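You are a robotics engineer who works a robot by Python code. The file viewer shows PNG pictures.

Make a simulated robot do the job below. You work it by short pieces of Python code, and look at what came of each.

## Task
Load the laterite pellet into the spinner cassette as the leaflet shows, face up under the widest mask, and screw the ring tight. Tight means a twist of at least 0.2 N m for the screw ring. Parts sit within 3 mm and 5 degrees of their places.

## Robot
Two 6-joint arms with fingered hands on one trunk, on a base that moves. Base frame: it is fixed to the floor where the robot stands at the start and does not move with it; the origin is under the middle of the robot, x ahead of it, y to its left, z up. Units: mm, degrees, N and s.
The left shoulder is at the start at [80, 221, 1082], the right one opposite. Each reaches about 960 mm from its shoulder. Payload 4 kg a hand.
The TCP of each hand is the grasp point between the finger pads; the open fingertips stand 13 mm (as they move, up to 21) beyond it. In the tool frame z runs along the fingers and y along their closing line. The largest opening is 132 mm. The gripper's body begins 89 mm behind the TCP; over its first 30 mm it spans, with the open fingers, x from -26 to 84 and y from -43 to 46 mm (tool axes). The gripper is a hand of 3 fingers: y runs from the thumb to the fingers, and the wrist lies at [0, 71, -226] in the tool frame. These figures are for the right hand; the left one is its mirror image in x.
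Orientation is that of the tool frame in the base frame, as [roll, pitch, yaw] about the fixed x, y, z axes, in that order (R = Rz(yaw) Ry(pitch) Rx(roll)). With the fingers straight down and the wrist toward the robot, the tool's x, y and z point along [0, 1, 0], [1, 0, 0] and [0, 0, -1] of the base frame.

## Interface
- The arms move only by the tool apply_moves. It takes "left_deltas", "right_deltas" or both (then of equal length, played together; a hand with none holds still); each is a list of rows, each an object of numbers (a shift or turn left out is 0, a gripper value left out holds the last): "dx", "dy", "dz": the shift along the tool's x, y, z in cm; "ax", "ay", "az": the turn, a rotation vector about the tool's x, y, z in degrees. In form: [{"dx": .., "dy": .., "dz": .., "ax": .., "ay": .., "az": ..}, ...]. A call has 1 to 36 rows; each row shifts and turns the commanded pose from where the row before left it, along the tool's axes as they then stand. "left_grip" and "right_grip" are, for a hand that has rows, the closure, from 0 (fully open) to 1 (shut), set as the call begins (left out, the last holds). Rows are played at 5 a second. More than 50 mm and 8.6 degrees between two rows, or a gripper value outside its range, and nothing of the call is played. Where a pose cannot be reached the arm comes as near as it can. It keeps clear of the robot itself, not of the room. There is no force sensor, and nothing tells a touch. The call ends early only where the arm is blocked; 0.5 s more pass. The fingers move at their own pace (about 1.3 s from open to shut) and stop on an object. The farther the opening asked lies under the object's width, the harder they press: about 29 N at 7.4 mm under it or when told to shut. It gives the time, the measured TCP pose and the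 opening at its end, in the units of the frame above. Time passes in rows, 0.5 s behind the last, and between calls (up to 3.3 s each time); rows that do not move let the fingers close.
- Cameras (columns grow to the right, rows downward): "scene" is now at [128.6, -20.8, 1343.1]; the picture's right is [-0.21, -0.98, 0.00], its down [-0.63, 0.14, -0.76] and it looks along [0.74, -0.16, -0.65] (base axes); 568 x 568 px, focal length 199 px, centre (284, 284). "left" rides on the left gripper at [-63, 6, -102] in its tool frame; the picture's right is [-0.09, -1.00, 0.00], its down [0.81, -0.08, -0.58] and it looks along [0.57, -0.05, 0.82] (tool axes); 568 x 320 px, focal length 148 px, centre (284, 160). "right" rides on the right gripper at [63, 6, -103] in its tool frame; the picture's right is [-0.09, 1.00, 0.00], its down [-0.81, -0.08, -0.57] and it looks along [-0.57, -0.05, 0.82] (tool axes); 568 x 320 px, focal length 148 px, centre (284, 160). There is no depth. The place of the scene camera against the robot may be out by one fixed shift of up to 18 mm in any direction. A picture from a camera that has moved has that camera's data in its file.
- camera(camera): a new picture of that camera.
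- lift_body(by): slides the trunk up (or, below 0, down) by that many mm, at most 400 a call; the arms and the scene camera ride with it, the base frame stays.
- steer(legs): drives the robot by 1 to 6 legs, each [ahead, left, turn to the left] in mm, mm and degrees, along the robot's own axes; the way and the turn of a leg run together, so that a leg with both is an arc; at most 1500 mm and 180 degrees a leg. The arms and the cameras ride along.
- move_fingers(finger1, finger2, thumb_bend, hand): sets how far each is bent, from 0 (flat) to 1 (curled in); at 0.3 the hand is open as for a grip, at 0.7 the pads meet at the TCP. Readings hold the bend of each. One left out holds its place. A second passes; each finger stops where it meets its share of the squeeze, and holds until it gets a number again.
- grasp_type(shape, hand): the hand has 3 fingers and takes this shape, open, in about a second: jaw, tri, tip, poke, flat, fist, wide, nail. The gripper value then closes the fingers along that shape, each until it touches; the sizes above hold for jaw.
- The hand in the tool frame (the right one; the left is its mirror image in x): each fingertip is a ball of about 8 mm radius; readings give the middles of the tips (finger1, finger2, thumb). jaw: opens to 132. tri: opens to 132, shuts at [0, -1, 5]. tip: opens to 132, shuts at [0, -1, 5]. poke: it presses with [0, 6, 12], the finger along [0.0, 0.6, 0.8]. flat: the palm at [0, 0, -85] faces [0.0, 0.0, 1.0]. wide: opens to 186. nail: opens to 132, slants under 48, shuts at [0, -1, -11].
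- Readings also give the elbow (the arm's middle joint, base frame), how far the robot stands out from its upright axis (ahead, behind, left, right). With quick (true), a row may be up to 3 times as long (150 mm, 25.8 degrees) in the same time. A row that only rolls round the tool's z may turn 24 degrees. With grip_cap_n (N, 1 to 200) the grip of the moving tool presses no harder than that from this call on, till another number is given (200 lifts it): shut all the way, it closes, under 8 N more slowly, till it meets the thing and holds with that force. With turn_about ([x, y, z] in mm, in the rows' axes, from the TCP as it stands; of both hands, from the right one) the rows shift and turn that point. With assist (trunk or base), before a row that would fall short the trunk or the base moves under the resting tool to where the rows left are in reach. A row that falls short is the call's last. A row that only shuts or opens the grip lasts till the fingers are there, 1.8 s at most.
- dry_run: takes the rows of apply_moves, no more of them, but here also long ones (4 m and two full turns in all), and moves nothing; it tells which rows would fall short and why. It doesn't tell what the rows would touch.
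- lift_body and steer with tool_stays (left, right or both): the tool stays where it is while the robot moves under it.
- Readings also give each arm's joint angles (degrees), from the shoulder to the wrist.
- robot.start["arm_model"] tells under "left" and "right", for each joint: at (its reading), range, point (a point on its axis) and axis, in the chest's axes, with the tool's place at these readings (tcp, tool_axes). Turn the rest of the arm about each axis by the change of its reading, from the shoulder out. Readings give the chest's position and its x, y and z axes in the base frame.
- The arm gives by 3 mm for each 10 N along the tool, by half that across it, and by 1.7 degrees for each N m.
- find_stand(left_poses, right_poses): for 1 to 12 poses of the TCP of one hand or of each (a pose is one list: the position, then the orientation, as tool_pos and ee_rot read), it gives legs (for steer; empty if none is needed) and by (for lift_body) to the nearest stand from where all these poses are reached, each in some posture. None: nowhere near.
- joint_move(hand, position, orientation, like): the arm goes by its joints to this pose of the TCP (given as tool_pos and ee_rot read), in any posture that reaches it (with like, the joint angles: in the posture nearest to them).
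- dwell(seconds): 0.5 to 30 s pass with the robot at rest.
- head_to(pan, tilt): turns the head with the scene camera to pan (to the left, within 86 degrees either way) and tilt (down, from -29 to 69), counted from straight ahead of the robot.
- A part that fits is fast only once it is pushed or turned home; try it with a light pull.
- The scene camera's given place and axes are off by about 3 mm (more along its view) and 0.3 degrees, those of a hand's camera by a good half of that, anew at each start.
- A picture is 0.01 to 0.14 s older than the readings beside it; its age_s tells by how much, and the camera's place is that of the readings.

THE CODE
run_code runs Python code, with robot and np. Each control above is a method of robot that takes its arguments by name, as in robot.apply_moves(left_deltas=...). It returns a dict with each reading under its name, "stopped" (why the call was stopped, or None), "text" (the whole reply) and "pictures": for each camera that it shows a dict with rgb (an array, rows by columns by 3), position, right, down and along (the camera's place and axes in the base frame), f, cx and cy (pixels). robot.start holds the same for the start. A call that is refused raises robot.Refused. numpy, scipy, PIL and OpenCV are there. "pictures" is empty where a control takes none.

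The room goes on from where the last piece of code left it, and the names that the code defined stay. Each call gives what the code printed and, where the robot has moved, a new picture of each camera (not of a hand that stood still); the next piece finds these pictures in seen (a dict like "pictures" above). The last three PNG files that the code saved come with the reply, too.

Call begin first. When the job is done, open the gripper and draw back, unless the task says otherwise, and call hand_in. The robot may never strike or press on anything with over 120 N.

Request:
begin()

```text
The code runs in /workdir/runs/start0.
time: 0.0
left_tool_pos: [281.2, 428.6, 552.8]
left_ee_rot: [159.2, -20.2, 93.6]
left_finger_gap: 132.0
left_shape: jaw
left_bend: [0.3, 0.3, 0.3]
left_fingertips: [[-11.5, 73.9, 4.3], [11.9, 73.8, 4.9], [-0.7, -75.3, 3.6]]
left_joint angles: [33.0, -23.0, 0.0, 128.0, -28.4, -110.6, -34.7]
left_elbow: [-13.4, 158.9, 721.9]
right_tool_pos: [237.1, -242.6, 1198.2]
right_ee_rot: [-179.9, 0.0, 90.0]
right_finger_gap: 132.1
right_shape: jaw
right_bend: [0.3, 0.3, 0.3]
right_fingertips: [[12.3, 74.2, 4.4], [-12.1, 74.1, 4.5], [0.5, -74.6, 3.9]]
right_joint angles: [5.7, 89.2, 0.0, 122.7, 3.8, 108.3, -3.1]
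right_elbow: [455.3, -259.2, 1115.1]
trunk travel left (down, up): [-335.0, 505.0]
robot x, y, heading: [1.4, 0.4, 0.1]
stands out: [530.0, 290.0, 447.0, 312.0]
chest position: [2.3, -0.3, 1081.6]
chest axes: [[1.0, 0.0, -0.0017], [0.0, 1.0, 0.0001], [0.0017, -0.0001, 1.0]]
head pan, tilt: [-12.1, 40.3]
at 0 s; pictures: scene, right, left
```

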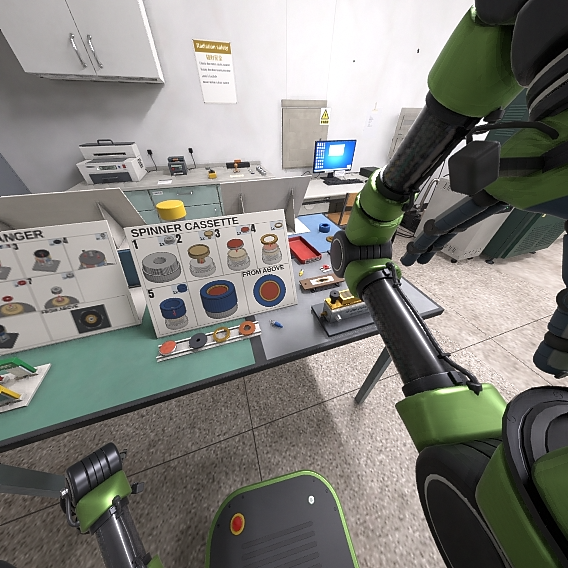

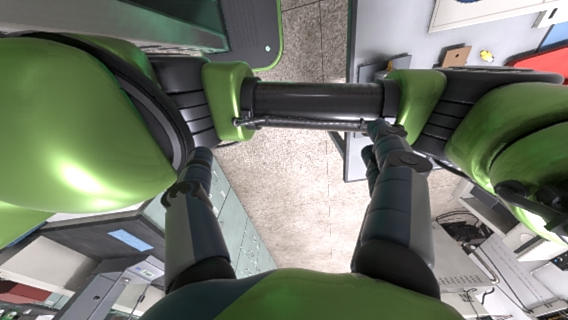

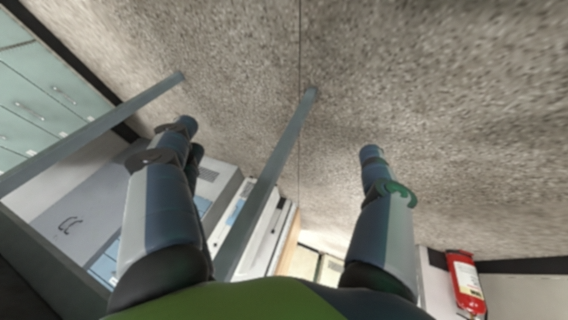

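```python
from PIL import Image
import json
s=robot.start
print(s.keys())
print(s['text'])
print(s['arm_model'])
p=s['pictures']['scene']
print({k:v for k,v in p.items() if k!='rgb'})
im=Image.fromarray(p['rgb'])
im.crop((110,190,330,380)).resize((1100,950),Image.LANCZOS).save('a.png')
im.crop((270,190,460,380)).resize((950,950),Image.LANCZOS).save('b.png')
```

```text
dict_keys(['stopped', 'text', 'time', 'left_tool_pos', 'left_ee_rot', 'left_finger_gap', 'left_shape', 'left_bend', 'left_fingertips', 'left_joint angles', 'left_elbow', 'right_tool_pos', 'right_ee_rot', 'right_finger_gap', 'right_shape', 'right_bend', 'right_fingertips', 'right_joint angles', 'right_elbow', 'trunk travel left (down, up)', 'robot x, y, heading', 'stands out', 'chest position', 'chest axes', 'head pan, tilt', 'pictures', 'arm_model'])
time: 0.0
left_tool_pos: [281.2, 428.6, 552.8]
left_ee_rot: [159.2, -20.2, 93.6]
left_finger_gap: 132.0
left_shape: jaw
left_bend: [0.3, 0.3, 0.3]
left_fingertips: [[-11.5, 73.9, 4.3], [11.9, 73.8, 4.9], [-0.7, -75.3, 3.6]]
left_joint angles: [33.0, -23.0, 0.0, 128.0, -28.4, -110.6, -34.7]
left_elbow: [-13.4, 158.9, 721.9]
right_tool_pos: [237.1, -242.6, 1198.2]
right_ee_rot: [-179.9, 0.0, 90.0]
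right_finger_gap: 132.1
right_shape: jaw
right_bend: [0.3, 0.3, 0.3]
right_fingertips: [[12.3, 74.2, 4.4], [-12.1, 74.1, 4.5], [0.5, -74.6, 3.9]]
right_joint angles: [5.7, 89.2, 0.0, 122.7, 3.8, 108.3, -3.1]
right_elbow: [455.3, -259.2, 1115.1]
trunk travel left (down, up): [-335.0, 505.0]
robot x, y, heading: [1.4, 0.4, 0.1]
stands out: [530.0, 290.0, 447.0, 312.0]
chest position: [2.3, -0.3, 1081.6]
chest axes: [[1.0, 0.0, -0.0017], [0.0, 1.0, 0.0001], [0.0017, -0.0001, 1.0]]
head pan, tilt: [-12.1, 40.3]
{'left': {'at': [33.03, -22.96, 0.0, 128.02, -28.4, -110.57, -34.71], 'range': [[-107.0, 107.0], [-66.0, 124.0], [0.0, 0.0], [2.0, 147.0], [-164.0, 164.0], [-115.0, 115.0], [-172.0, 172.0]], 'point': [[77.9, 220.9, 103.9], [78.1, 220.9, 0.3], [41.5, 197.0, -103.4], [-14.6, 160.2, -360.0], [82.3, 223.2, -368.0], [270.5, 345.6, -307.3], [246.2, 366.9, -369.4]], 'axis': [[-0.0017, 0.0001, 1.0], [0.5451, -0.8383, 0.001], [0.0, 0.0, 0.0], [0.5451, -0.8383, 0.001], [-0.8091, -0.5264, -0.2612], [0.5839, -0.6701, -0.4582], [0.3461, -0.305, 0.8872]], 'slides': [False, False, False, False, False, False, False], 'tcp': [280.0, 428.0, -528.7], 'tool_axes': [[-0.0619, 0.9362, 0.3459], [0.9396, -0.0622, 0.3365], [0.3366, 0.3459, -0.8758]]}, 'right': {'at': [5.67, 89.17, 0.0, 122.68, 3.83, 108.29, -3.14], 'range': [[-107.0, 107.0], [-66.0, 124.0], [0.0, 0.0], [2.0, 147.0], [-164.0, 164.0], [-115.0, 115.0], [-172.0, 172.0]], 'point': [[77.9, -220.8, 103.9], [78.1, -220.8, 0.3], [190.1, -231.9, -1.1], [451.7, -257.9, 33.5], [426.1, -255.3, 146.4], [303.7, -243.2, 343.7], [258.8, -243.2, 290.0]], 'axis': [[0.0017, -0.0001, -1.0], [-0.0988, -0.9951, -0.0001], [0.0, 0.0, 0.0], [-0.0988, -0.9951, -0.0001], [-0.5266, 0.0522, 0.8485], [-0.0423, -0.9985, 0.0352], [-0.6409, 0.0001, -0.7676]],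 'slides': [False, False, False, False, False, False, False], 'tcp': [233.5, -243.2, 118.0], 'tool_axes': [[0.0002, 1.0, -0.0001], [1.0, -0.0002, 0.0025], [0.0025, -0.0001, -1.0]]}}
{'position': array([ 128.6,  -20.8, 1343.1]), 'right': array([-2.102e-01, -9.777e-01,  3.000e-04]), 'down': array([-0.6341,  0.1361, -0.7612]), 'along': array([ 0.7442, -0.1602, -0.6485]), 'f': 199.0, 'cx': 284.0, 'cy': 284.0, 'age_s': 0.034}
at 0 s; pictures: a.png, b.png
```

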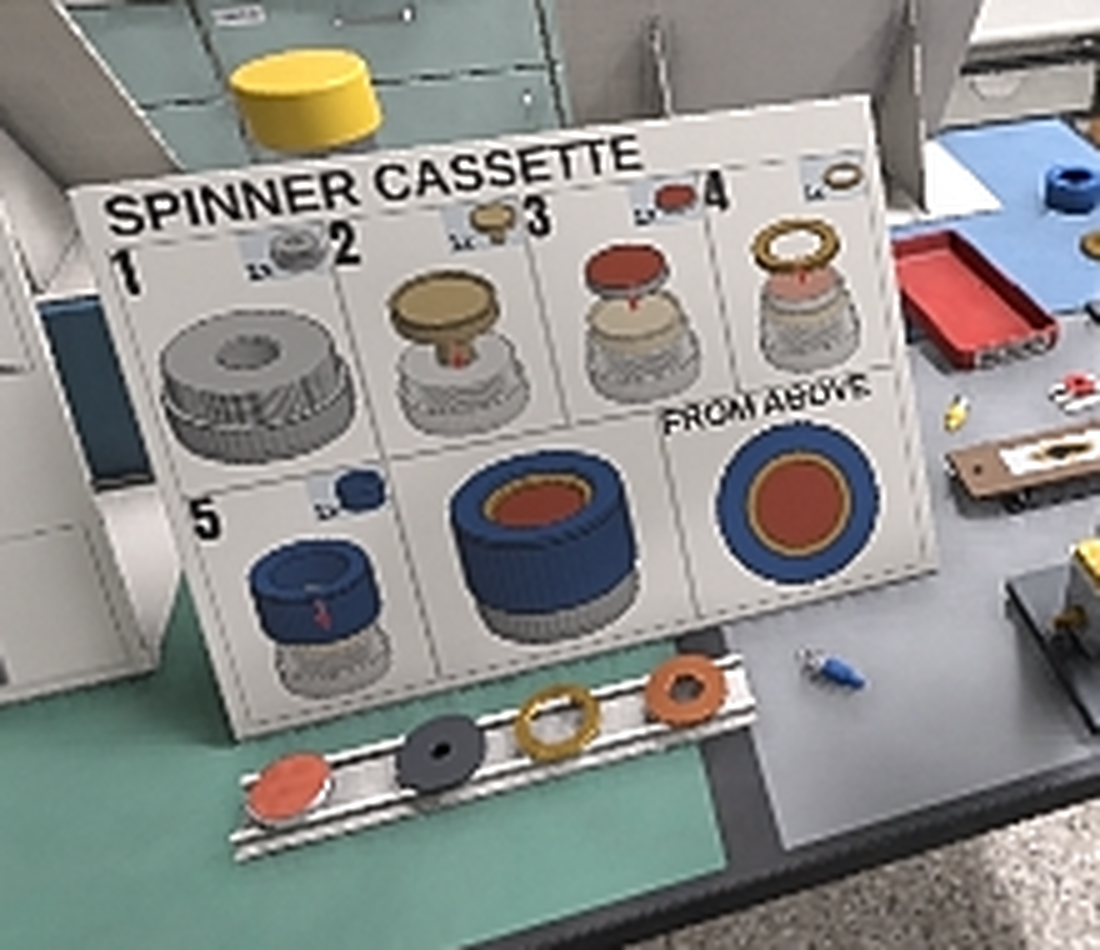

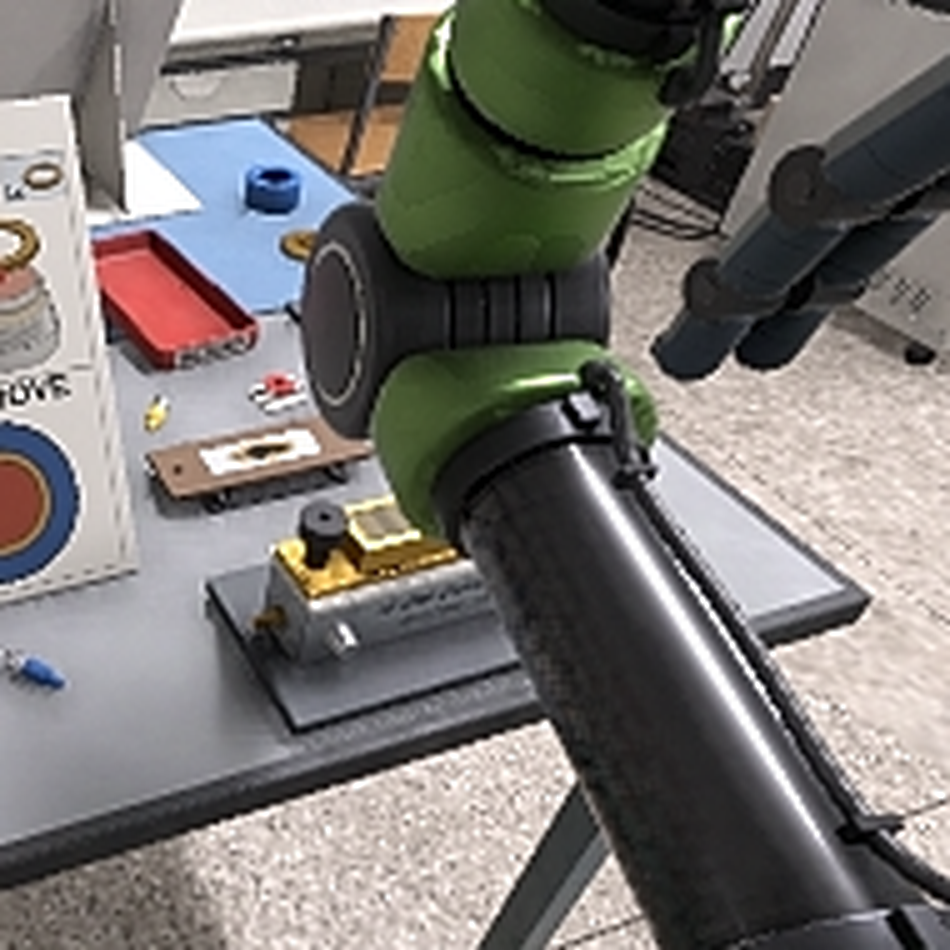

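```python
from scipy.spatial.transform import Rotation as Rot
import cv2
def Rm(e): return Rot.from_euler('xyz',e,degrees=True).as_matrix()
def eul(R): return Rot.from_matrix(R).as_euler('xyz',degrees=True)
def ray(p,u,v):
    d=np.array(p['along'])+np.array(p['right'])*(u-p['cx'])/p['f']+np.array(p['down'])*(v-p['cy'])/p['f']
    return np.array(p['position'],float),d/np.linalg.norm(d)
def onz(p,u,v,z):
    o,d=ray(p,u,v); return o+d*(z-o[2])/d[2]
def proj(p,X):
    d=np.array(X,float)-p['position']; a=d@p['along']
    return np.array([p['cx']+p['f']*(d@p['right'])/a,p['cy']+p['f']*(d@p['down'])/a])
def tri(obs):
    A=np.zeros((3,3));b=np.zeros(3)
    for p,u,v in obs:
        o,d=ray(p,u,v);M=np.eye(3)-np.outer(d,d);A+=M;b+=M@o
    X=np.linalg.solve(A,b)
    return X,[np.round(proj(p,X)-[u,v],1) for p,u,v in obs]
def crop(p,box,name,k=None):
    im=Image.fromarray(p['rgb']).crop(box)
    if k is None: k=max(1,int(1100/max(im.size)))
    im.resize((im.size[0]*k,im.size[1]*k),Image.BICUBIC).save(name); return k
S0=robot.start['pictures']['scene']
r=robot.head_to(pan=35,tilt=30); A=r['pictures']['scene']; print(r['pictures'].keys())
Image.fromarray(A['rgb']).resize((1136,1136),Image.BICUBIC).save('a.png')
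r=robot.head_to(pan=-75,tilt=35); B=r['pictures']['scene']
Image.fromarray(B['rgb']).resize((1136,1136),Image.BICUBIC).save('b.png')
r=robot.head_to(pan=0,tilt=35)
print(r['text'])
```

```text
Traceback (most recent call last):
  File "code2", line 25, in <module>
    r=robot.head_to(pan=35,tilt=30); A=r['pictures']['scene']; print(r['pictures'].keys())
                                       ~~~~~~~~~~~~~^^^^^^^^^
KeyError: 'scene'
at 2 s; pictures: scene
```

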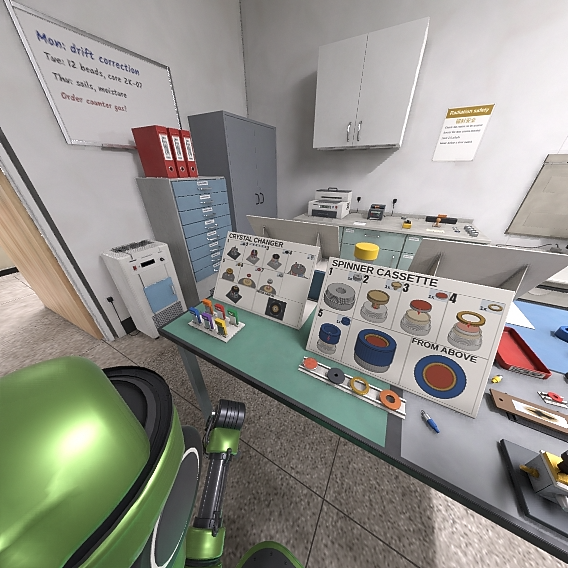

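```python
def cam(c='scene'):
    r=robot.camera(camera=c); return r['pictures'][c]
def big(p,name,k=2): 
    im=Image.fromarray(p['rgb']); im.resize((im.size[0]*k,im.size[1]*k),Image.BICUBIC).save(name)
A=seen['scene']
r=robot.head_to(pan=-80,tilt=35); B=cam()
big(B,'a.png')
r=robot.head_to(pan=0,tilt=35)
r=robot.lift_body(by=300); print(r['text'])
C=cam(); big(C,'b.png')
```

```text
time: 10.2
left_tool_pos: [258.7, 427.2, 819.4]
left_ee_rot: [169.5, -17.4, 91.4]
left_finger_gap: 128.2
left_shape: jaw
left_bend: [0.31, 0.34, 0.31]
left_fingertips: [[-11.6, 71.9, 5.6], [12.2, 66.7, 5.7], [-0.5, -74.7, 3.5]]
left_joint angles: [32.1, -20.2, 0.0, 121.2, -32.2, -116.1, -36.9]
left_elbow: [0.7, 171.1, 1015.2]
right_tool_pos: [233.4, -239.9, 1495.6]
right_ee_rot: [179.8, 0.1, 90.0]
right_finger_gap: 132.1
right_shape: jaw
right_bend: [0.3, 0.3, 0.3]
right_fingertips: [[12.3, 74.2, 4.4], [-12.1, 74.1, 4.5], [0.5, -74.6, 3.9]]
right_joint angles: [5.9, 88.7, 0.0, 123.1, 3.9, 108.4, -3.3]
right_elbow: [452.9, -257.2, 1409.5]
trunk travel left (down, up): [-631.0, 209.0]
robot x, y, heading: [0.9, 0.7, 0.2]
stands out: [526.0, 290.0, 446.0, 311.0]
chest position: [-2.3, 2.7, 1380.4]
chest axes: [[1.0, 0.0016, 0.0017], [-0.0016, 1.0, -0.0022], [-0.0017, 0.0022, 1.0]]
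head pan, tilt: [0.1, 35.0]
stopped: the arm was blocked; the commanded pose is now the measured one
the left hand was carried 23.0 mm aside
at 10 s; pictures: scene, right, left, a.png, b.png
```

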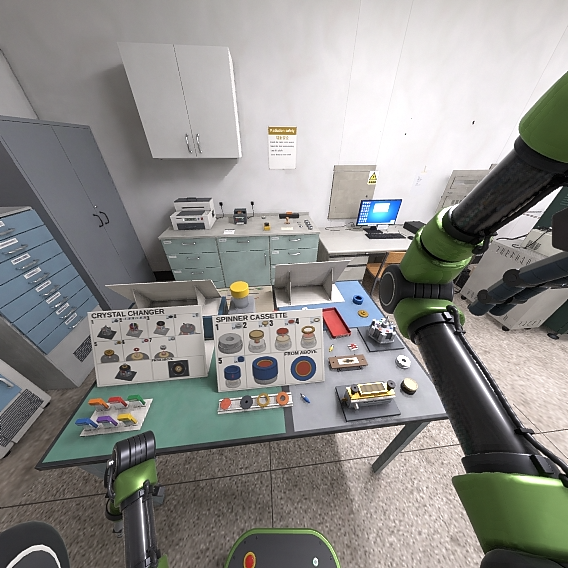

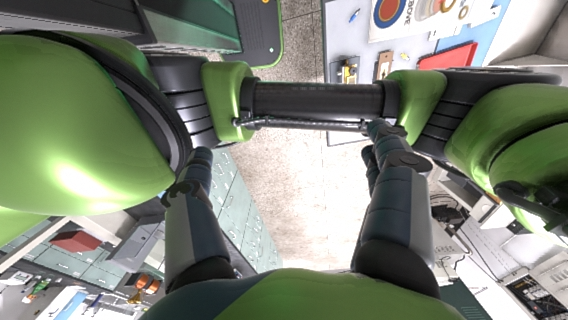

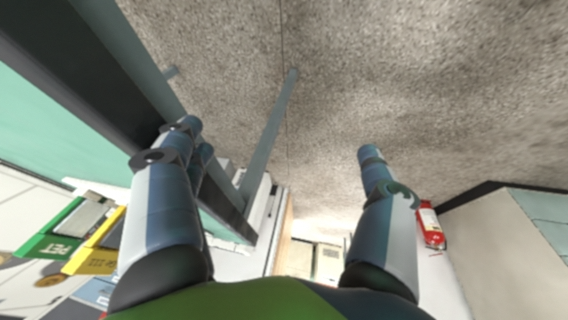

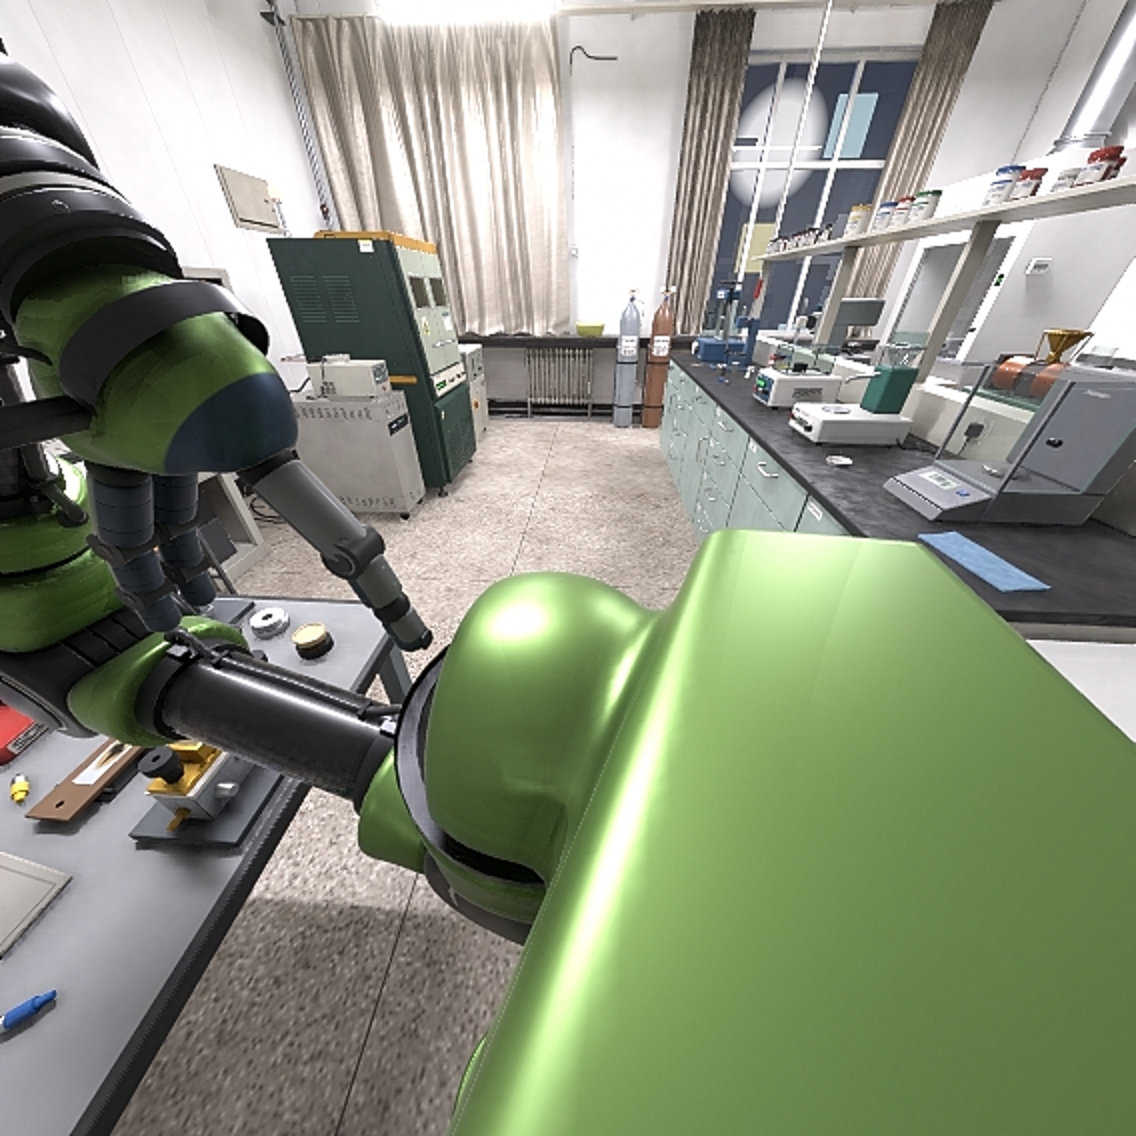

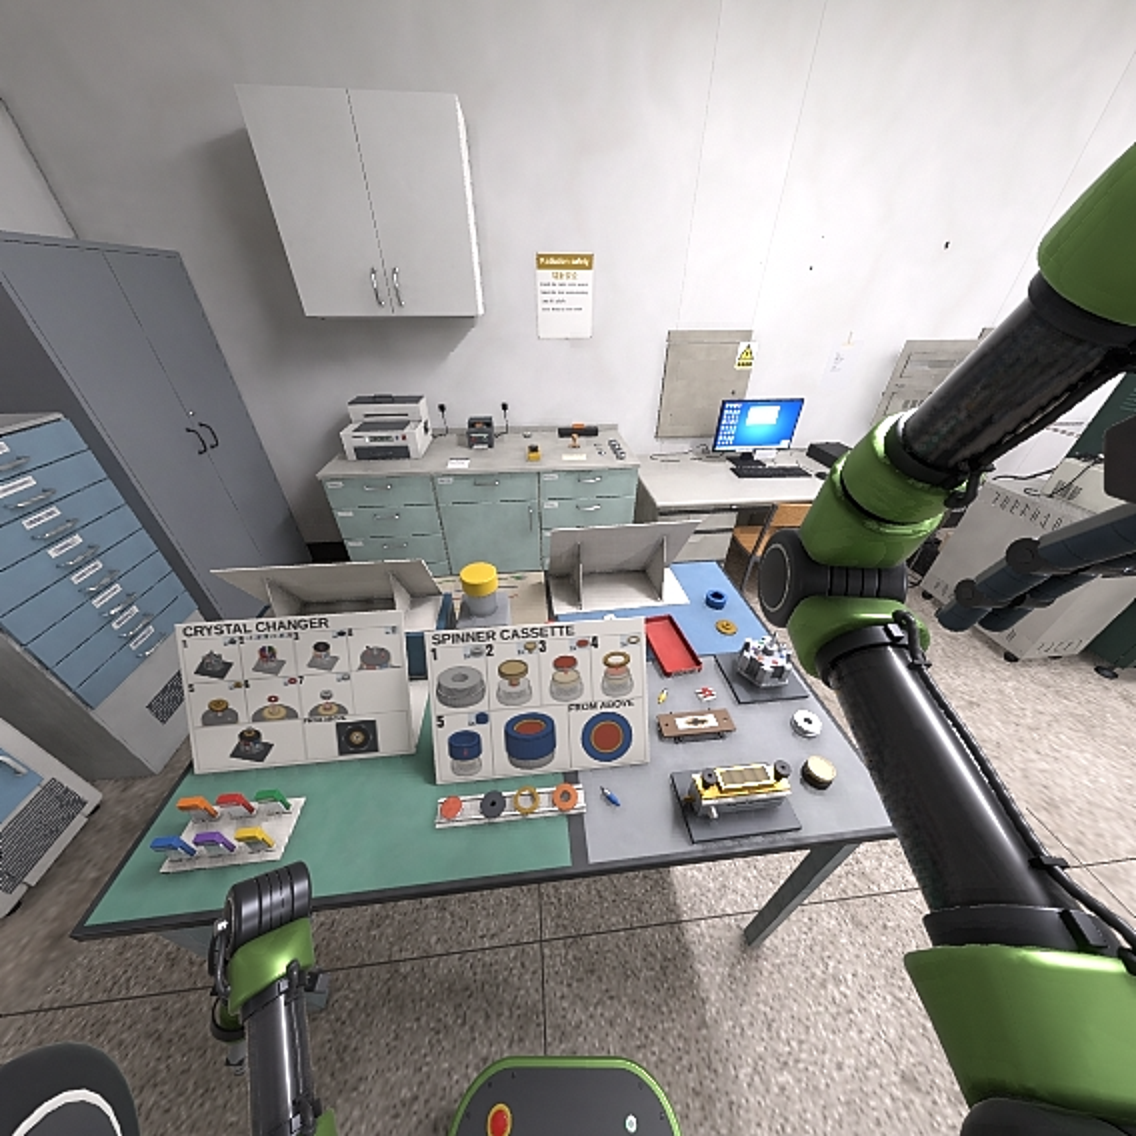

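```python
ST={}
def upd(r):
    for k,v in r.items():
        if k not in('pictures',): ST[k]=v
    return r
upd(r)
def pose(h): return np.array(ST[h+'_tool_pos'],float),Rm(ST[h+'_ee_rot'])
def rows_to(P0,R0,P1,R1,step=30,astep=7,n=None):
    rv=Rot.from_matrix(R0.T@R1).as_rotvec()
    if n is None: n=max(1,int(np.ceil(np.linalg.norm(P1-P0)/step)),int(np.ceil(np.degrees(np.linalg.norm(rv))/astep)))
    rows=[];R=R0.copy();dR=Rot.from_rotvec(rv/n).as_matrix();a=np.degrees(rv/n)
    for i in range(n):
        d=R.T@((P1-P0)/n)/10
        rows.append(dict(dx=float(d[0]),dy=float(d[1]),dz=float(d[2]),ax=float(a[0]),ay=float(a[1]),az=float(a[2])))
        R=R@dR
    return rows
P,R=pose('left')
rows=rows_to(P,R,P+[-70,0,0],R,step=15)
print(robot.dry_run(left_deltas=rows)['text'])
print(tri([(S0,168,348),(C,451/2,807/2)]))
print(tri([(S0,247,328),(C,565/2,796/2)]))
print(tri([(S0,324,228),(C,715/2,598/2)]))
print(tri([(S0,267,360),(C,589/2,861/2)]))
```

```text
left hand would fall short: row 2, 3, 4, 5 (row 2: the arm would meet the robot's body; short by 9.0 mm and 0.0 degrees; the last pose is in reach with the trunk moved by 200.0 mm; with assist the robot looks for a place from which the rows are in reach)
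left fingertips at the last pose, as now bent (base frame): [[273.0, 411.0, 830.0], [268.0, 434.0, 837.0], [131.0, 431.0, 802.0]]
(array([478.12334369, 218.41601631, 871.87216509]), [array([-0.,  0.]), array([ 0., -0.])])
(array([496.49748034,   8.88537192, 875.74681186]), [array([-0.,  0.]), array([ 0., -0.])])
(array([1094.12317643, -453.35268764,  866.94703339]), [array([-0.1, -0. ]), array([0.1, 0. ])])
(array([402.7601725 , -33.40773774, 847.79210357]), [array([-0.2,  0. ]), array([ 0.1, -0. ])])
at 10 s; pictures: scene
```

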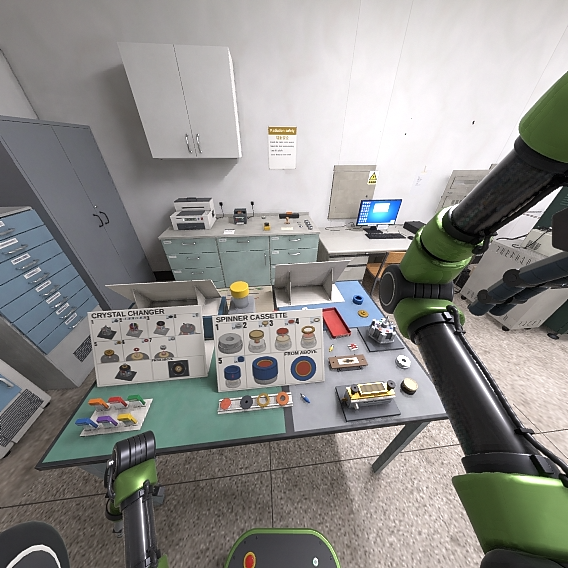

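```python
for u,v in [(662,440),(698,535),(420,512),(475,470)]: print('floor',onz(B,u/2,v/2,0).round())
for u,v in [(672,358),(780,468),(850,535),(1010,615)]: print('top',onz(B,u/2,v/2,880).round())
for u,v in [(72,938),(500,883),(895,833),(722,562),(650,563),(220,620)]: print('table',onz(C,u/2,v/2,850).round())
for n,u,v in [('base',806,724),('plunger',819,770),('ring',715,598),('brass',726,627),('pellet',451,807),('mask',526,799)]: print(n,onz(C,u/2,v/2,870).round())
crop(C,(320,270,450,430),'a.png')
```

```text
floor [ -210. -4597.     0.]
floor [ -412. -2539.     0.]
floor [ 1586. -2524.     0.]
floor [ 1487. -3392.     0.]
top [ -163. -3958.   880.]
top [ -412. -1443.   880.]
top [ -464. -1016.   880.]
top [-632. -761.  880.]
table [301. 750. 850.]
table [371. 115. 850.]
table [ 447. -587.  850.]
table [1320. -549.  850.]
table [1312. -289.  850.]
table [1004. 1034.  850.]
base [ 653. -520.  870.]
plunger [ 551. -496.  870.]
ring [1091. -451.  870.]
brass [ 961. -443.  870.]
pellet [479. 219. 870.]
mask [494.  82. 870.]
at 10 s; pictures: a.png
```

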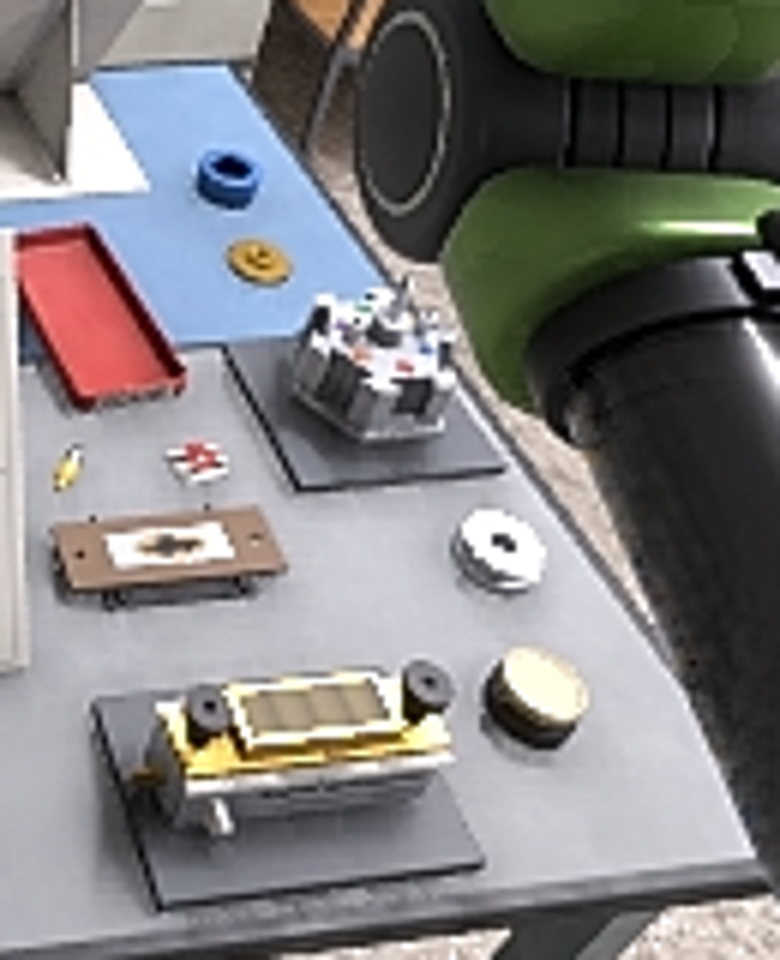

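```python
r=upd(robot.steer(legs=[[-80,0,0]])); print(r['text'])
```

```text
time: 12.1
left_tool_pos: [196.4, 423.9, 826.2]
left_ee_rot: [166.0, -18.2, 90.8]
left_finger_gap: 128.2
left_shape: jaw
left_bend: [0.31, 0.31, 0.31]
left_fingertips: [[-12.2, 72.3, 4.5], [11.9, 73.1, 4.3], [-0.5, -74.7, 3.5]]
left_joint angles: [32.1, -21.3, 0.0, 123.5, -30.5, -113.6, -36.6]
left_elbow: [-81.5, 167.5, 1017.5]
right_tool_pos: [163.4, -242.2, 1494.5]
right_ee_rot: [-179.7, 0.1, 89.9]
right_finger_gap: 132.1
right_shape: jaw
right_bend: [0.3, 0.3, 0.3]
right_fingertips: [[12.3, 74.2, 4.4], [-12.1, 74.1, 4.5], [0.5, -74.6, 3.9]]
right_joint angles: [5.6, 88.9, 0.0, 122.8, 3.8, 108.3, -3.1]
right_elbow: [379.6, -257.2, 1411.3]
trunk travel left (down, up): [-632.0, 208.0]
robot x, y, heading: [-78.4, 0.3, -0.1]
stands out: [533.0, 290.0, 441.0, 311.0]
chest position: [-72.4, 0.0, 1378.6]
chest axes: [[1.0, 0.0, -0.0035], [0.0, 1.0, -0.0001], [0.0035, 0.0001, 1.0]]
head pan, tilt: [0.1, 35.0]
at 12 s; pictures: scene, right, left
```

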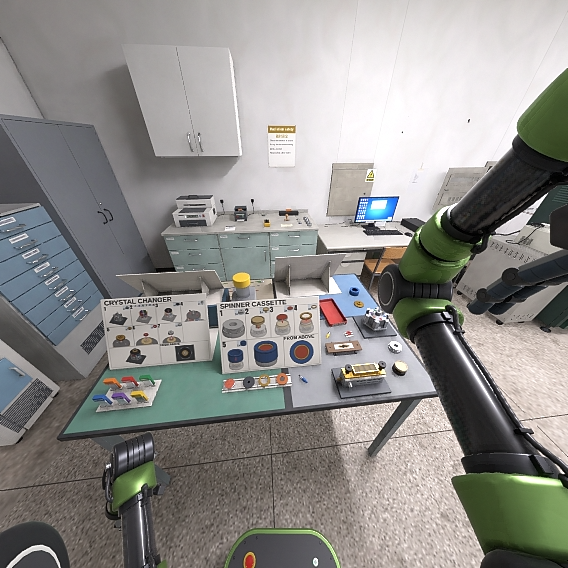

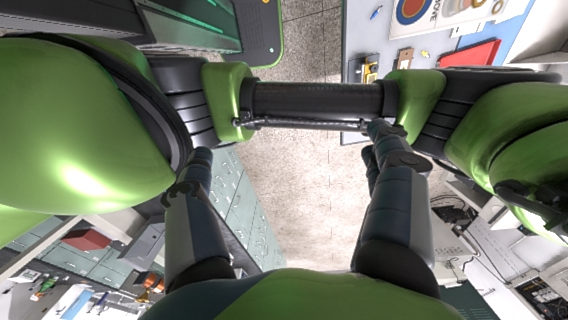

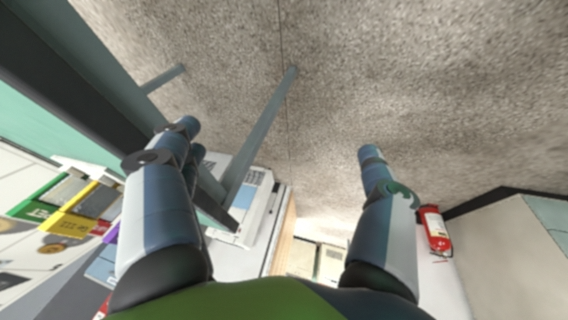

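```python
AM=robot.start['arm_model']
from scipy.optimize import least_squares
def fk_chest(h,q,pts=False):
    m=AM[h];T=np.eye(4);PP=[]
    for i in range(7):
        p=np.array(m['point'][i]);a=np.array(m['axis'][i])
        PP.append((T@np.r_[p,1])[:3])
        if np.linalg.norm(a)<.5: continue
        a=a/np.linalg.norm(a)
        Rr=Rot.from_rotvec(a*np.radians(q[i]-m['at'][i])).as_matrix()
        Ti=np.eye(4);Ti[:3,:3]=Rr;Ti[:3,3]=p-Rr@p
        T=T@Ti
    P=(T@np.r_[m['tcp'],1])[:3];R=T[:3,:3]@np.array(m['tool_axes']).T
    return (P,R,np.array(PP)) if pts else (P,R)
def chest(): return np.array(ST['chest position'],float),np.array(ST['chest axes']).T
def fk(h,q,ch=None):
    c,Rc=ch or chest();P,R,PP=fk_chest(h,q,True);return c+Rc@P,Rc@R,c+PP@Rc.T
for h in('left','right'):
    P,R,PP=fk(h,ST[h+'_joint angles']);print(P.round(1),eul(R).round(1),ST[h+'_tool_pos'],ST[h+'_ee_rot']);print(PP.round())
idx=[0,1,3,4,5,6]
def ik(h,P,R,ch=None,seeds=None,nrand=12):
    c,Rc=ch or chest();Pc=Rc.T@(np.array(P,float)-c);Rr=Rc.T@R
    rg=np.array(AM[h]['range'])[idx];rng=np.random.default_rng(0)
    def f(x):
        q=np.zeros(7);q[idx]=x;p,r=fk_chest(h,q)
        return np.r_[p-Pc,200*Rot.from_matrix(r.T@Rr).as_rotvec()]
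    S=[np.clip(np.array(s)[idx],rg[:,0]+.1,rg[:,1]-.1) for s in seeds] if seeds is not None else [rng.uniform(rg[:,0]*.8+rg[:,1]*.2,rg[:,1]*.8+rg[:,0]*.2) for _ in range(nrand)]
    out=[]
    for s in S:
        o=least_squares(f,s,bounds=(rg[:,0],rg[:,1]),max_nfev=40)
        if np.linalg.norm(o.fun)<1 and not any(np.abs(o.x-q[idx]).max()<3 for q in out):
            q=np.zeros(7);q[idx]=o.x;out.append(q)
    return out
def down(yaw): return Rm([180,0,yaw])
import time
t=time.time()
for yaw in (90,0,-90,180):
    for h,y in(('right',-250),):
        print(yaw,h,[q.round().tolist() for q in ik(h,[450,y,950],down(yaw))])
print(time.time()-t)
```

```text
[195.6 422.7 825.9] [165.7 -18.2  90.9] [196.4, 423.9, 826.2] [166.0, -18.2, 90.8]
[[   6.  221. 1482.]
 [   6.  221. 1379.]
 [ -29.  199. 1274.]
 [ -80.  167. 1016.]
 [  17.  228. 1001.]
 [ 210.  349. 1050.]
 [ 179.  368.  990.]]
[ 162.  -243.  1494.6] [-179.8    0.    90. ] [163.4, -242.2, 1494.5] [-179.7, 0.1, 89.9]
[[   6. -221. 1482.]
 [   6. -221. 1379.]
 [ 118. -232. 1376.]
 [ 380. -257. 1409.]
 [ 355. -255. 1522.]
 [ 233. -243. 1720.]
 [ 188. -243. 1666.]]
90 right []
0 right []
-90 right []
180 right []
4.138702630996704
at 12 s; pictures: none, as the robot has not moved
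```

```python
def rotax(a,t):
    K=np.array([[0,-a[2],a[1]],[a[2],0,-a[0]],[-a[1],a[0],0]]);return np.eye(3)+np.sin(t)*K+(1-np.cos(t))*K@K
MM={}
for h in AM:
    m=AM[h];ax=np.array(m['axis']);n=np.linalg.norm(ax,axis=1);n[n<.5]=1
    U,_,V=np.linalg.svd(np.array(m['tool_axes']).T)
    MM[h]=(np.array(m['point']),ax/n[:,None],np.array(m['at']),np.array(m['tcp']),U@V,np.array(m['range']))
def fkj(h,q):
    pt,ax,at,tcp,TA,rg=MM[h];R=np.eye(3);t=np.zeros(3);PP=[];AA=[]
    for i in range(7):
        PP.append(R@pt[i]+t);AA.append(R@ax[i])
        if i==2: continue
        Rr=rotax(ax[i],np.radians(q[i]-at[i]));t=t+R@(pt[i]-Rr@pt[i]);R=R@Rr
    return R@tcp+t,R@TA,np.array(PP),np.array(AA)
def ik1(h,Pc,Rr,q0,it=60):
    rg=MM[h][5];q=np.array(q0,float)
    for k in range(it):
        p,r,PP,AA=fkj(h,q)
        e=np.r_[Pc-p,200*Rot.from_matrix(Rr@r.T).as_rotvec()]
        if np.linalg.norm(e)<.2: break
        J=np.vstack([np.cross(AA[idx],p-PP[idx]).T,200*AA[idx].T])
        d=np.degrees(np.linalg.solve(J.T@J+25*np.eye(6),J.T@e));m=np.abs(d).max()
        if m>25:d*=25/m
        q[idx]+=d
        for j in(4,6):
            if abs(q[j])>180:q[j]-=360*np.sign(q[j])
        q[[0,1,3,5]]=np.clip(q[[0,1,3,5]],rg[[0,1,3,5],0],rg[[0,1,3,5],1])
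    return q,np.linalg.norm(e)
def ik(h,P,R,ch=None,seeds=None,nrand=14):
    c,Rc=ch or chest();Pc=Rc.T@(np.array(P,float)-c);Rr=Rc.T@R;rg=MM[h][5];rng=np.random.default_rng(0)
    S=seeds if seeds is not None else [np.array([0,30,0,90,a,b,c_]) for a in(-120,0,120) for b in(-60,60) for c_ in(-90,90)]
    out=[]
    for s in S:
        q,e=ik1(h,Pc,Rr,s)
        if e<1 and (q>=rg[:,0]-.01).all() and (q<=rg[:,1]+.01).all() and not any(np.abs(q-o).max()<3 for o in out): out.append(q)
    return out
t=time.time()
for yaw in (90,45,0,-45,-90,-135,180,135):
    for h,y in(('right',-250),):
        print(yaw,h,[q.round().tolist() for q in ik(h,[450,y,950],down(yaw))])
print(time.time()-t)
print(ik('right',*pose('right')))
```

```text
90 right []
45 right []
0 right []
-45 right [[11.0, 9.0, 0.0, 115.0, 33.0, -98.0, 136.0], [11.0, 9.0, 0.0, 115.0, -147.0, 98.0, -44.0]]
-90 right []
-135 right [[-3.0, 8.0, 0.0, 116.0, -29.0, -95.0, -142.0], [-3.0, 8.0, 0.0, 116.0, 151.0, 95.0, 38.0]]
180 right []
135 right []
3.2972235679626465
[array([  5.29651048,  88.74739494,   0.        , 122.6463913 ,
         3.61130719, 108.48912694,  -2.77058448])]
at 12 s; pictures: none, as the robot has not moved
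```

```python
t=time.time()
for hz in (1300,1450,1580):
  for rad in (250,380,500,620):
    ch=(np.array([0,0,hz]),np.eye(3));s=''
    for yaw in range(-180,180,20):
        sol=ik('right',[78+rad,-221,875],down(yaw),ch,seeds=[np.array([0,30,0,70,a,b,c_]) for a,b,c_ in((0,-70,120),(0,-70,-120),(0,70,0),(140,70,0),(-140,70,0),(0,-70,0))])
        a=any(q[5]>0 for q in sol);b=any(q[5]<0 for q in sol)
        s+=' '+('B' if a and b else '+' if a else '-' if b else '.')
    print(hz,rad,s)
print(list(range(-180,180,20)),time.time()-t)
```

```text
1300 250  . B B . . . . B B . . . . . . . . .
1300 380  . B B B - - B B B . . . . . . . . .
1300 500  . B B B - - B B B . . . . . . . . .
1300 620  B B B B - - B B B B B . . . . . . B
1450 250  B B B B - - B B B B . . . . . . . .
1450 380  B B B B - - B B B B . . . . . . . .
1450 500  B B B B - - B B B B B . . . . . . B
1450 620  B B B B - - B B B B . . . . . . . .
1580 250  B B B B - - B B B B B B . . . . B B
1580 380  B B B B - - B B B B B B B - - B B B
1580 500  B B B B - - B B B B B . . . . . . B
1580 620  . . . . . . . . . . . . . . . . . .
[-180, -160, -140, -120, -100, -80, -60, -40, -20, 0, 20, 40, 60, 80, 100, 120, 140, 160] 32.17740797996521
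at 12 s; pictures: none, as the robot has not moved
```

```python
r=upd(robot.lift_body(by=190)); print(r['stopped'],r['left_tool_pos'],r['right_tool_pos'],r['chest position'])
for yaw in(-135,-45): 
    print('L',yaw,[q.round().tolist() for q in ik('left',[230,400,1200],down(yaw))])
    print('R',yaw,[q.round().tolist() for q in ik('right',[230,-400,1200],down(yaw))])
```

```text
None [194.5, 422.4, 1014.2] [161.4, -244.4, 1683.8] [-75.1, -0.0, 1567.5]
L -135 []
R -135 []
L -45 []
R -45 []
at 15 s; pictures: scene, right, left
```

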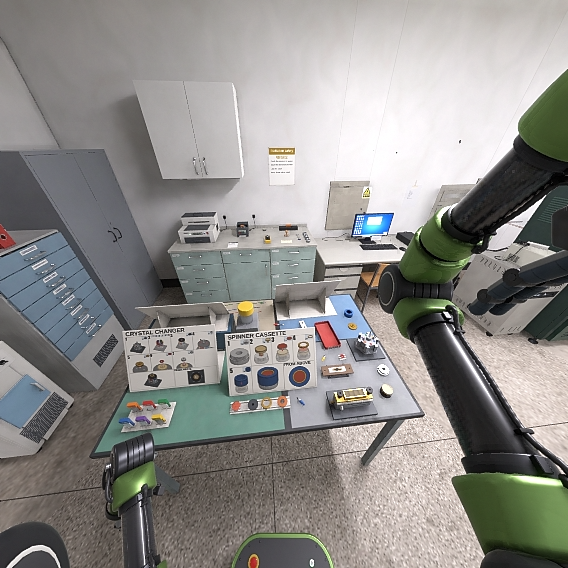

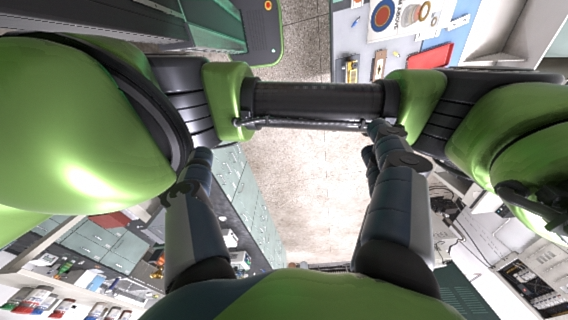

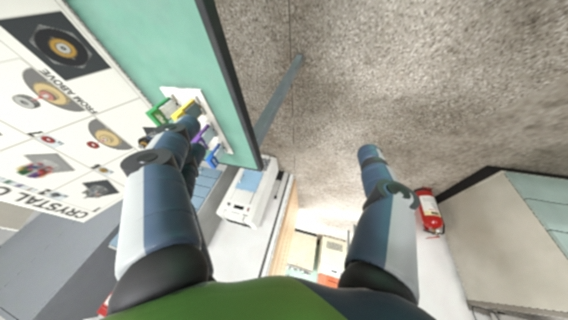

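```python
for z in (1080,1120):
  for yaw in(-150,-30): 
    print(z,'L',yaw,[q.round().tolist() for q in ik('left',[250,330,z],down(yaw))])
    print(z,'R',yaw,[q.round().tolist() for q in ik('right',[250,-330,z],down(yaw))])
P,R=pose('left')
rows=rows_to(P,R,np.array([250,330,1080.]),down(-150))
print(len(rows),robot.dry_run(left_deltas=rows)['text'])
```

```text
1080 L -150 [[39.0, -14.0, 0.0, 129.0, 44.0, -115.0, 101.0], [39.0, -14.0, 0.0, 129.0, -136.0, 115.0, -79.0]]
1080 R -150 [[13.0, -23.0, 0.0, 136.0, -28.0, -84.0, -137.0], [13.0, -23.0, 0.0, 136.0, 152.0, 84.0, 43.0]]
1080 L -30 [[13.0, -23.0, 0.0, 136.0, -28.0, -84.0, -137.0], [13.0, -23.0, 0.0, 136.0, 152.0, 84.0, 43.0]]
1080 R -30 [[39.0, -14.0, 0.0, 129.0, 44.0, -115.0, 101.0], [39.0, -14.0, 0.0, 129.0, -136.0, 115.0, -79.0]]
1120 L -150 []
1120 R -150 [[13.0, -21.0, 0.0, 141.0, -28.0, -91.0, -141.0], [13.0, -21.0, 0.0, 141.0, 152.0, 91.0, 39.0]]
1120 L -30 [[13.0, -21.0, 0.0, 141.0, -28.0, -91.0, -141.0], [13.0, -21.0, 0.0, 141.0, 152.0, 91.0, 39.0]]
1120 R -30 []
18 left hand would fall short: row 1, 2, 3, 4, 5, 6, 7, 8, 9, 10, 11, 12, 13, 14, 15, 16, 17, 18 (row 1: joint 5 at its end (1 is at the shoulder); short by 6.0 mm and 4.0 degrees; another posture of the arm reaches the last pose; with assist the robot looks for a place from which the rows are in reach)
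left fingertips at the last pose, as now bent (base frame): [[224.0, 399.0, 1078.0], [202.0, 388.0, 1078.0], [286.0, 266.0, 1079.0]]
at 15 s; pictures: scene
```

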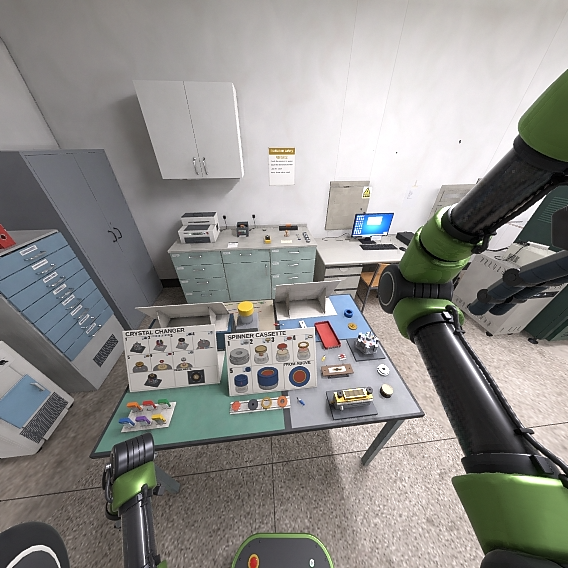

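```python
for h,P,yaw in(('left',[260,290,1070],-130),('right',[260,-290,1070],-50)):
    sol=ik(h,P,down(yaw));print([q.round().tolist() for q in sol])
    q=[q for q in sol if q[5]<0][0]
    try:
        r=upd(robot.joint_move(hand=h,position=P,orientation=[180,0,yaw],like=[float(x) for x in q]))
        print(r['stopped'],r[h+'_tool_pos'],r[h+'_ee_rot'],r[h+'_joint angles'],r['time'])
    except robot.Refused as e: print('refused',e)
print(r['text'])
```

```text
[[29.0, -21.0, 0.0, 133.0, 37.0, -94.0, 119.0], [29.0, -21.0, 0.0, 133.0, -143.0, 94.0, -61.0]]
None [260.4, 291.5, 1070.0] [-179.9, -0.1, -130.1] [29.8, -21.0, 0.0, 132.8, 37.5, -94.5, 118.9] 19.1
[[30.0, -21.0, 0.0, 133.0, 37.0, -94.0, 119.0], [30.0, -21.0, 0.0, 133.0, -143.0, 94.0, -61.0]]
None [260.4, -290.3, 1069.8] [179.9, -0.2, -49.9] [29.5, -20.9, 0.0, 132.5, 37.2, -94.2, 119.0] 26.3
time: 26.3
left_tool_pos: [260.0, 291.7, 1070.1]
left_ee_rot: [-179.9, -0.1, -130.1]
left_finger_gap: 128.2
left_shape: jaw
left_bend: [0.31, 0.31, 0.31]
left_fingertips: [[-12.2, 72.3, 4.5], [11.9, 73.1, 4.3], [-0.5, -74.7, 3.5]]
left_joint angles: [29.7, -20.9, 0.0, 132.6, 37.4, -94.5, 119.0]
left_elbow: [-82.6, 171.1, 1204.4]
right_tool_pos: [260.4, -290.3, 1069.8]
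right_ee_rot: [179.9, -0.2, -49.9]
right_finger_gap: 132.1
right_shape: jaw
right_bend: [0.3, 0.3, 0.3]
right_fingertips: [[12.3, 74.2, 4.4], [-12.1, 74.1, 4.5], [0.5, -74.6, 3.9]]
right_joint angles: [29.5, -20.9, 0.0, 132.5, 37.2, -94.2, 119.0]
right_elbow: [-82.7, -173.2, 1204.8]
trunk travel left (down, up): [-822.0, 18.0]
robot x, y, heading: [-78.5, 0.2, -0.1]
stands out: [411.0, 290.0, 400.0, 400.0]
chest position: [-76.6, 1.0, 1569.2]
chest axes: [[1.0, -0.0001, -0.0007], [0.0001, 1.0, 0.0], [0.0007, 0.0, 1.0]]
head pan, tilt: [0.1, 35.0]
at 26 s; pictures: scene, right, left
```

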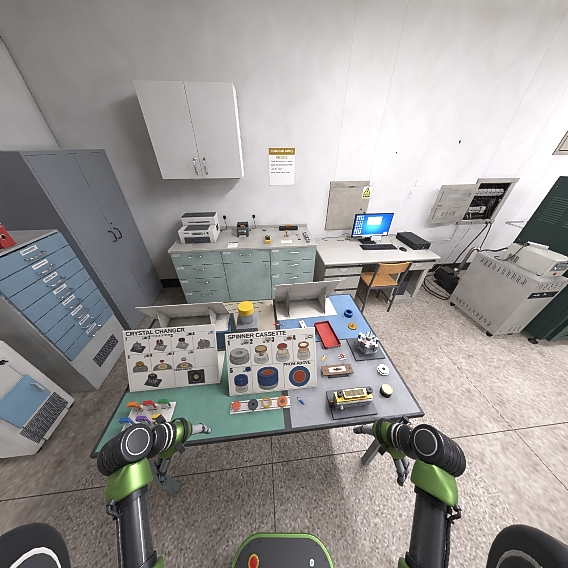

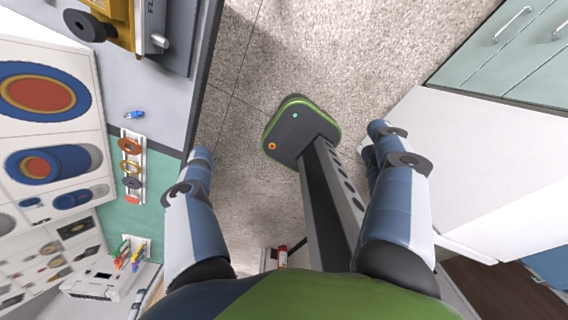

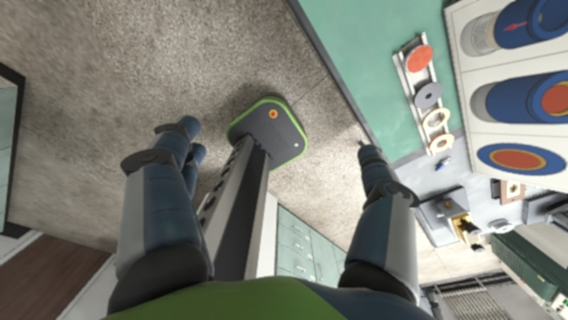

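```python
D=seen['scene']
print('leg',onz(D,365,463,0).round(),'corner',onz(D,424,416,850).round(),onz(D,349,294,850).round())
r=upd(robot.steer(legs=[[80,-330,0],[0,0,6.2],[110,0,0]])); print(r['stopped'],r['robot x, y, heading'])
r=upd(robot.head_to(pan=-15,tilt=55))
E=cam(); big(E,'a.png')
```

```text
leg [ 482. -570.    0.] corner [ 445. -622.  850.] [1327. -523.  850.]
None [110.7, -313.1, 6.1]
at 32 s; pictures: scene, right, left, a.png
```

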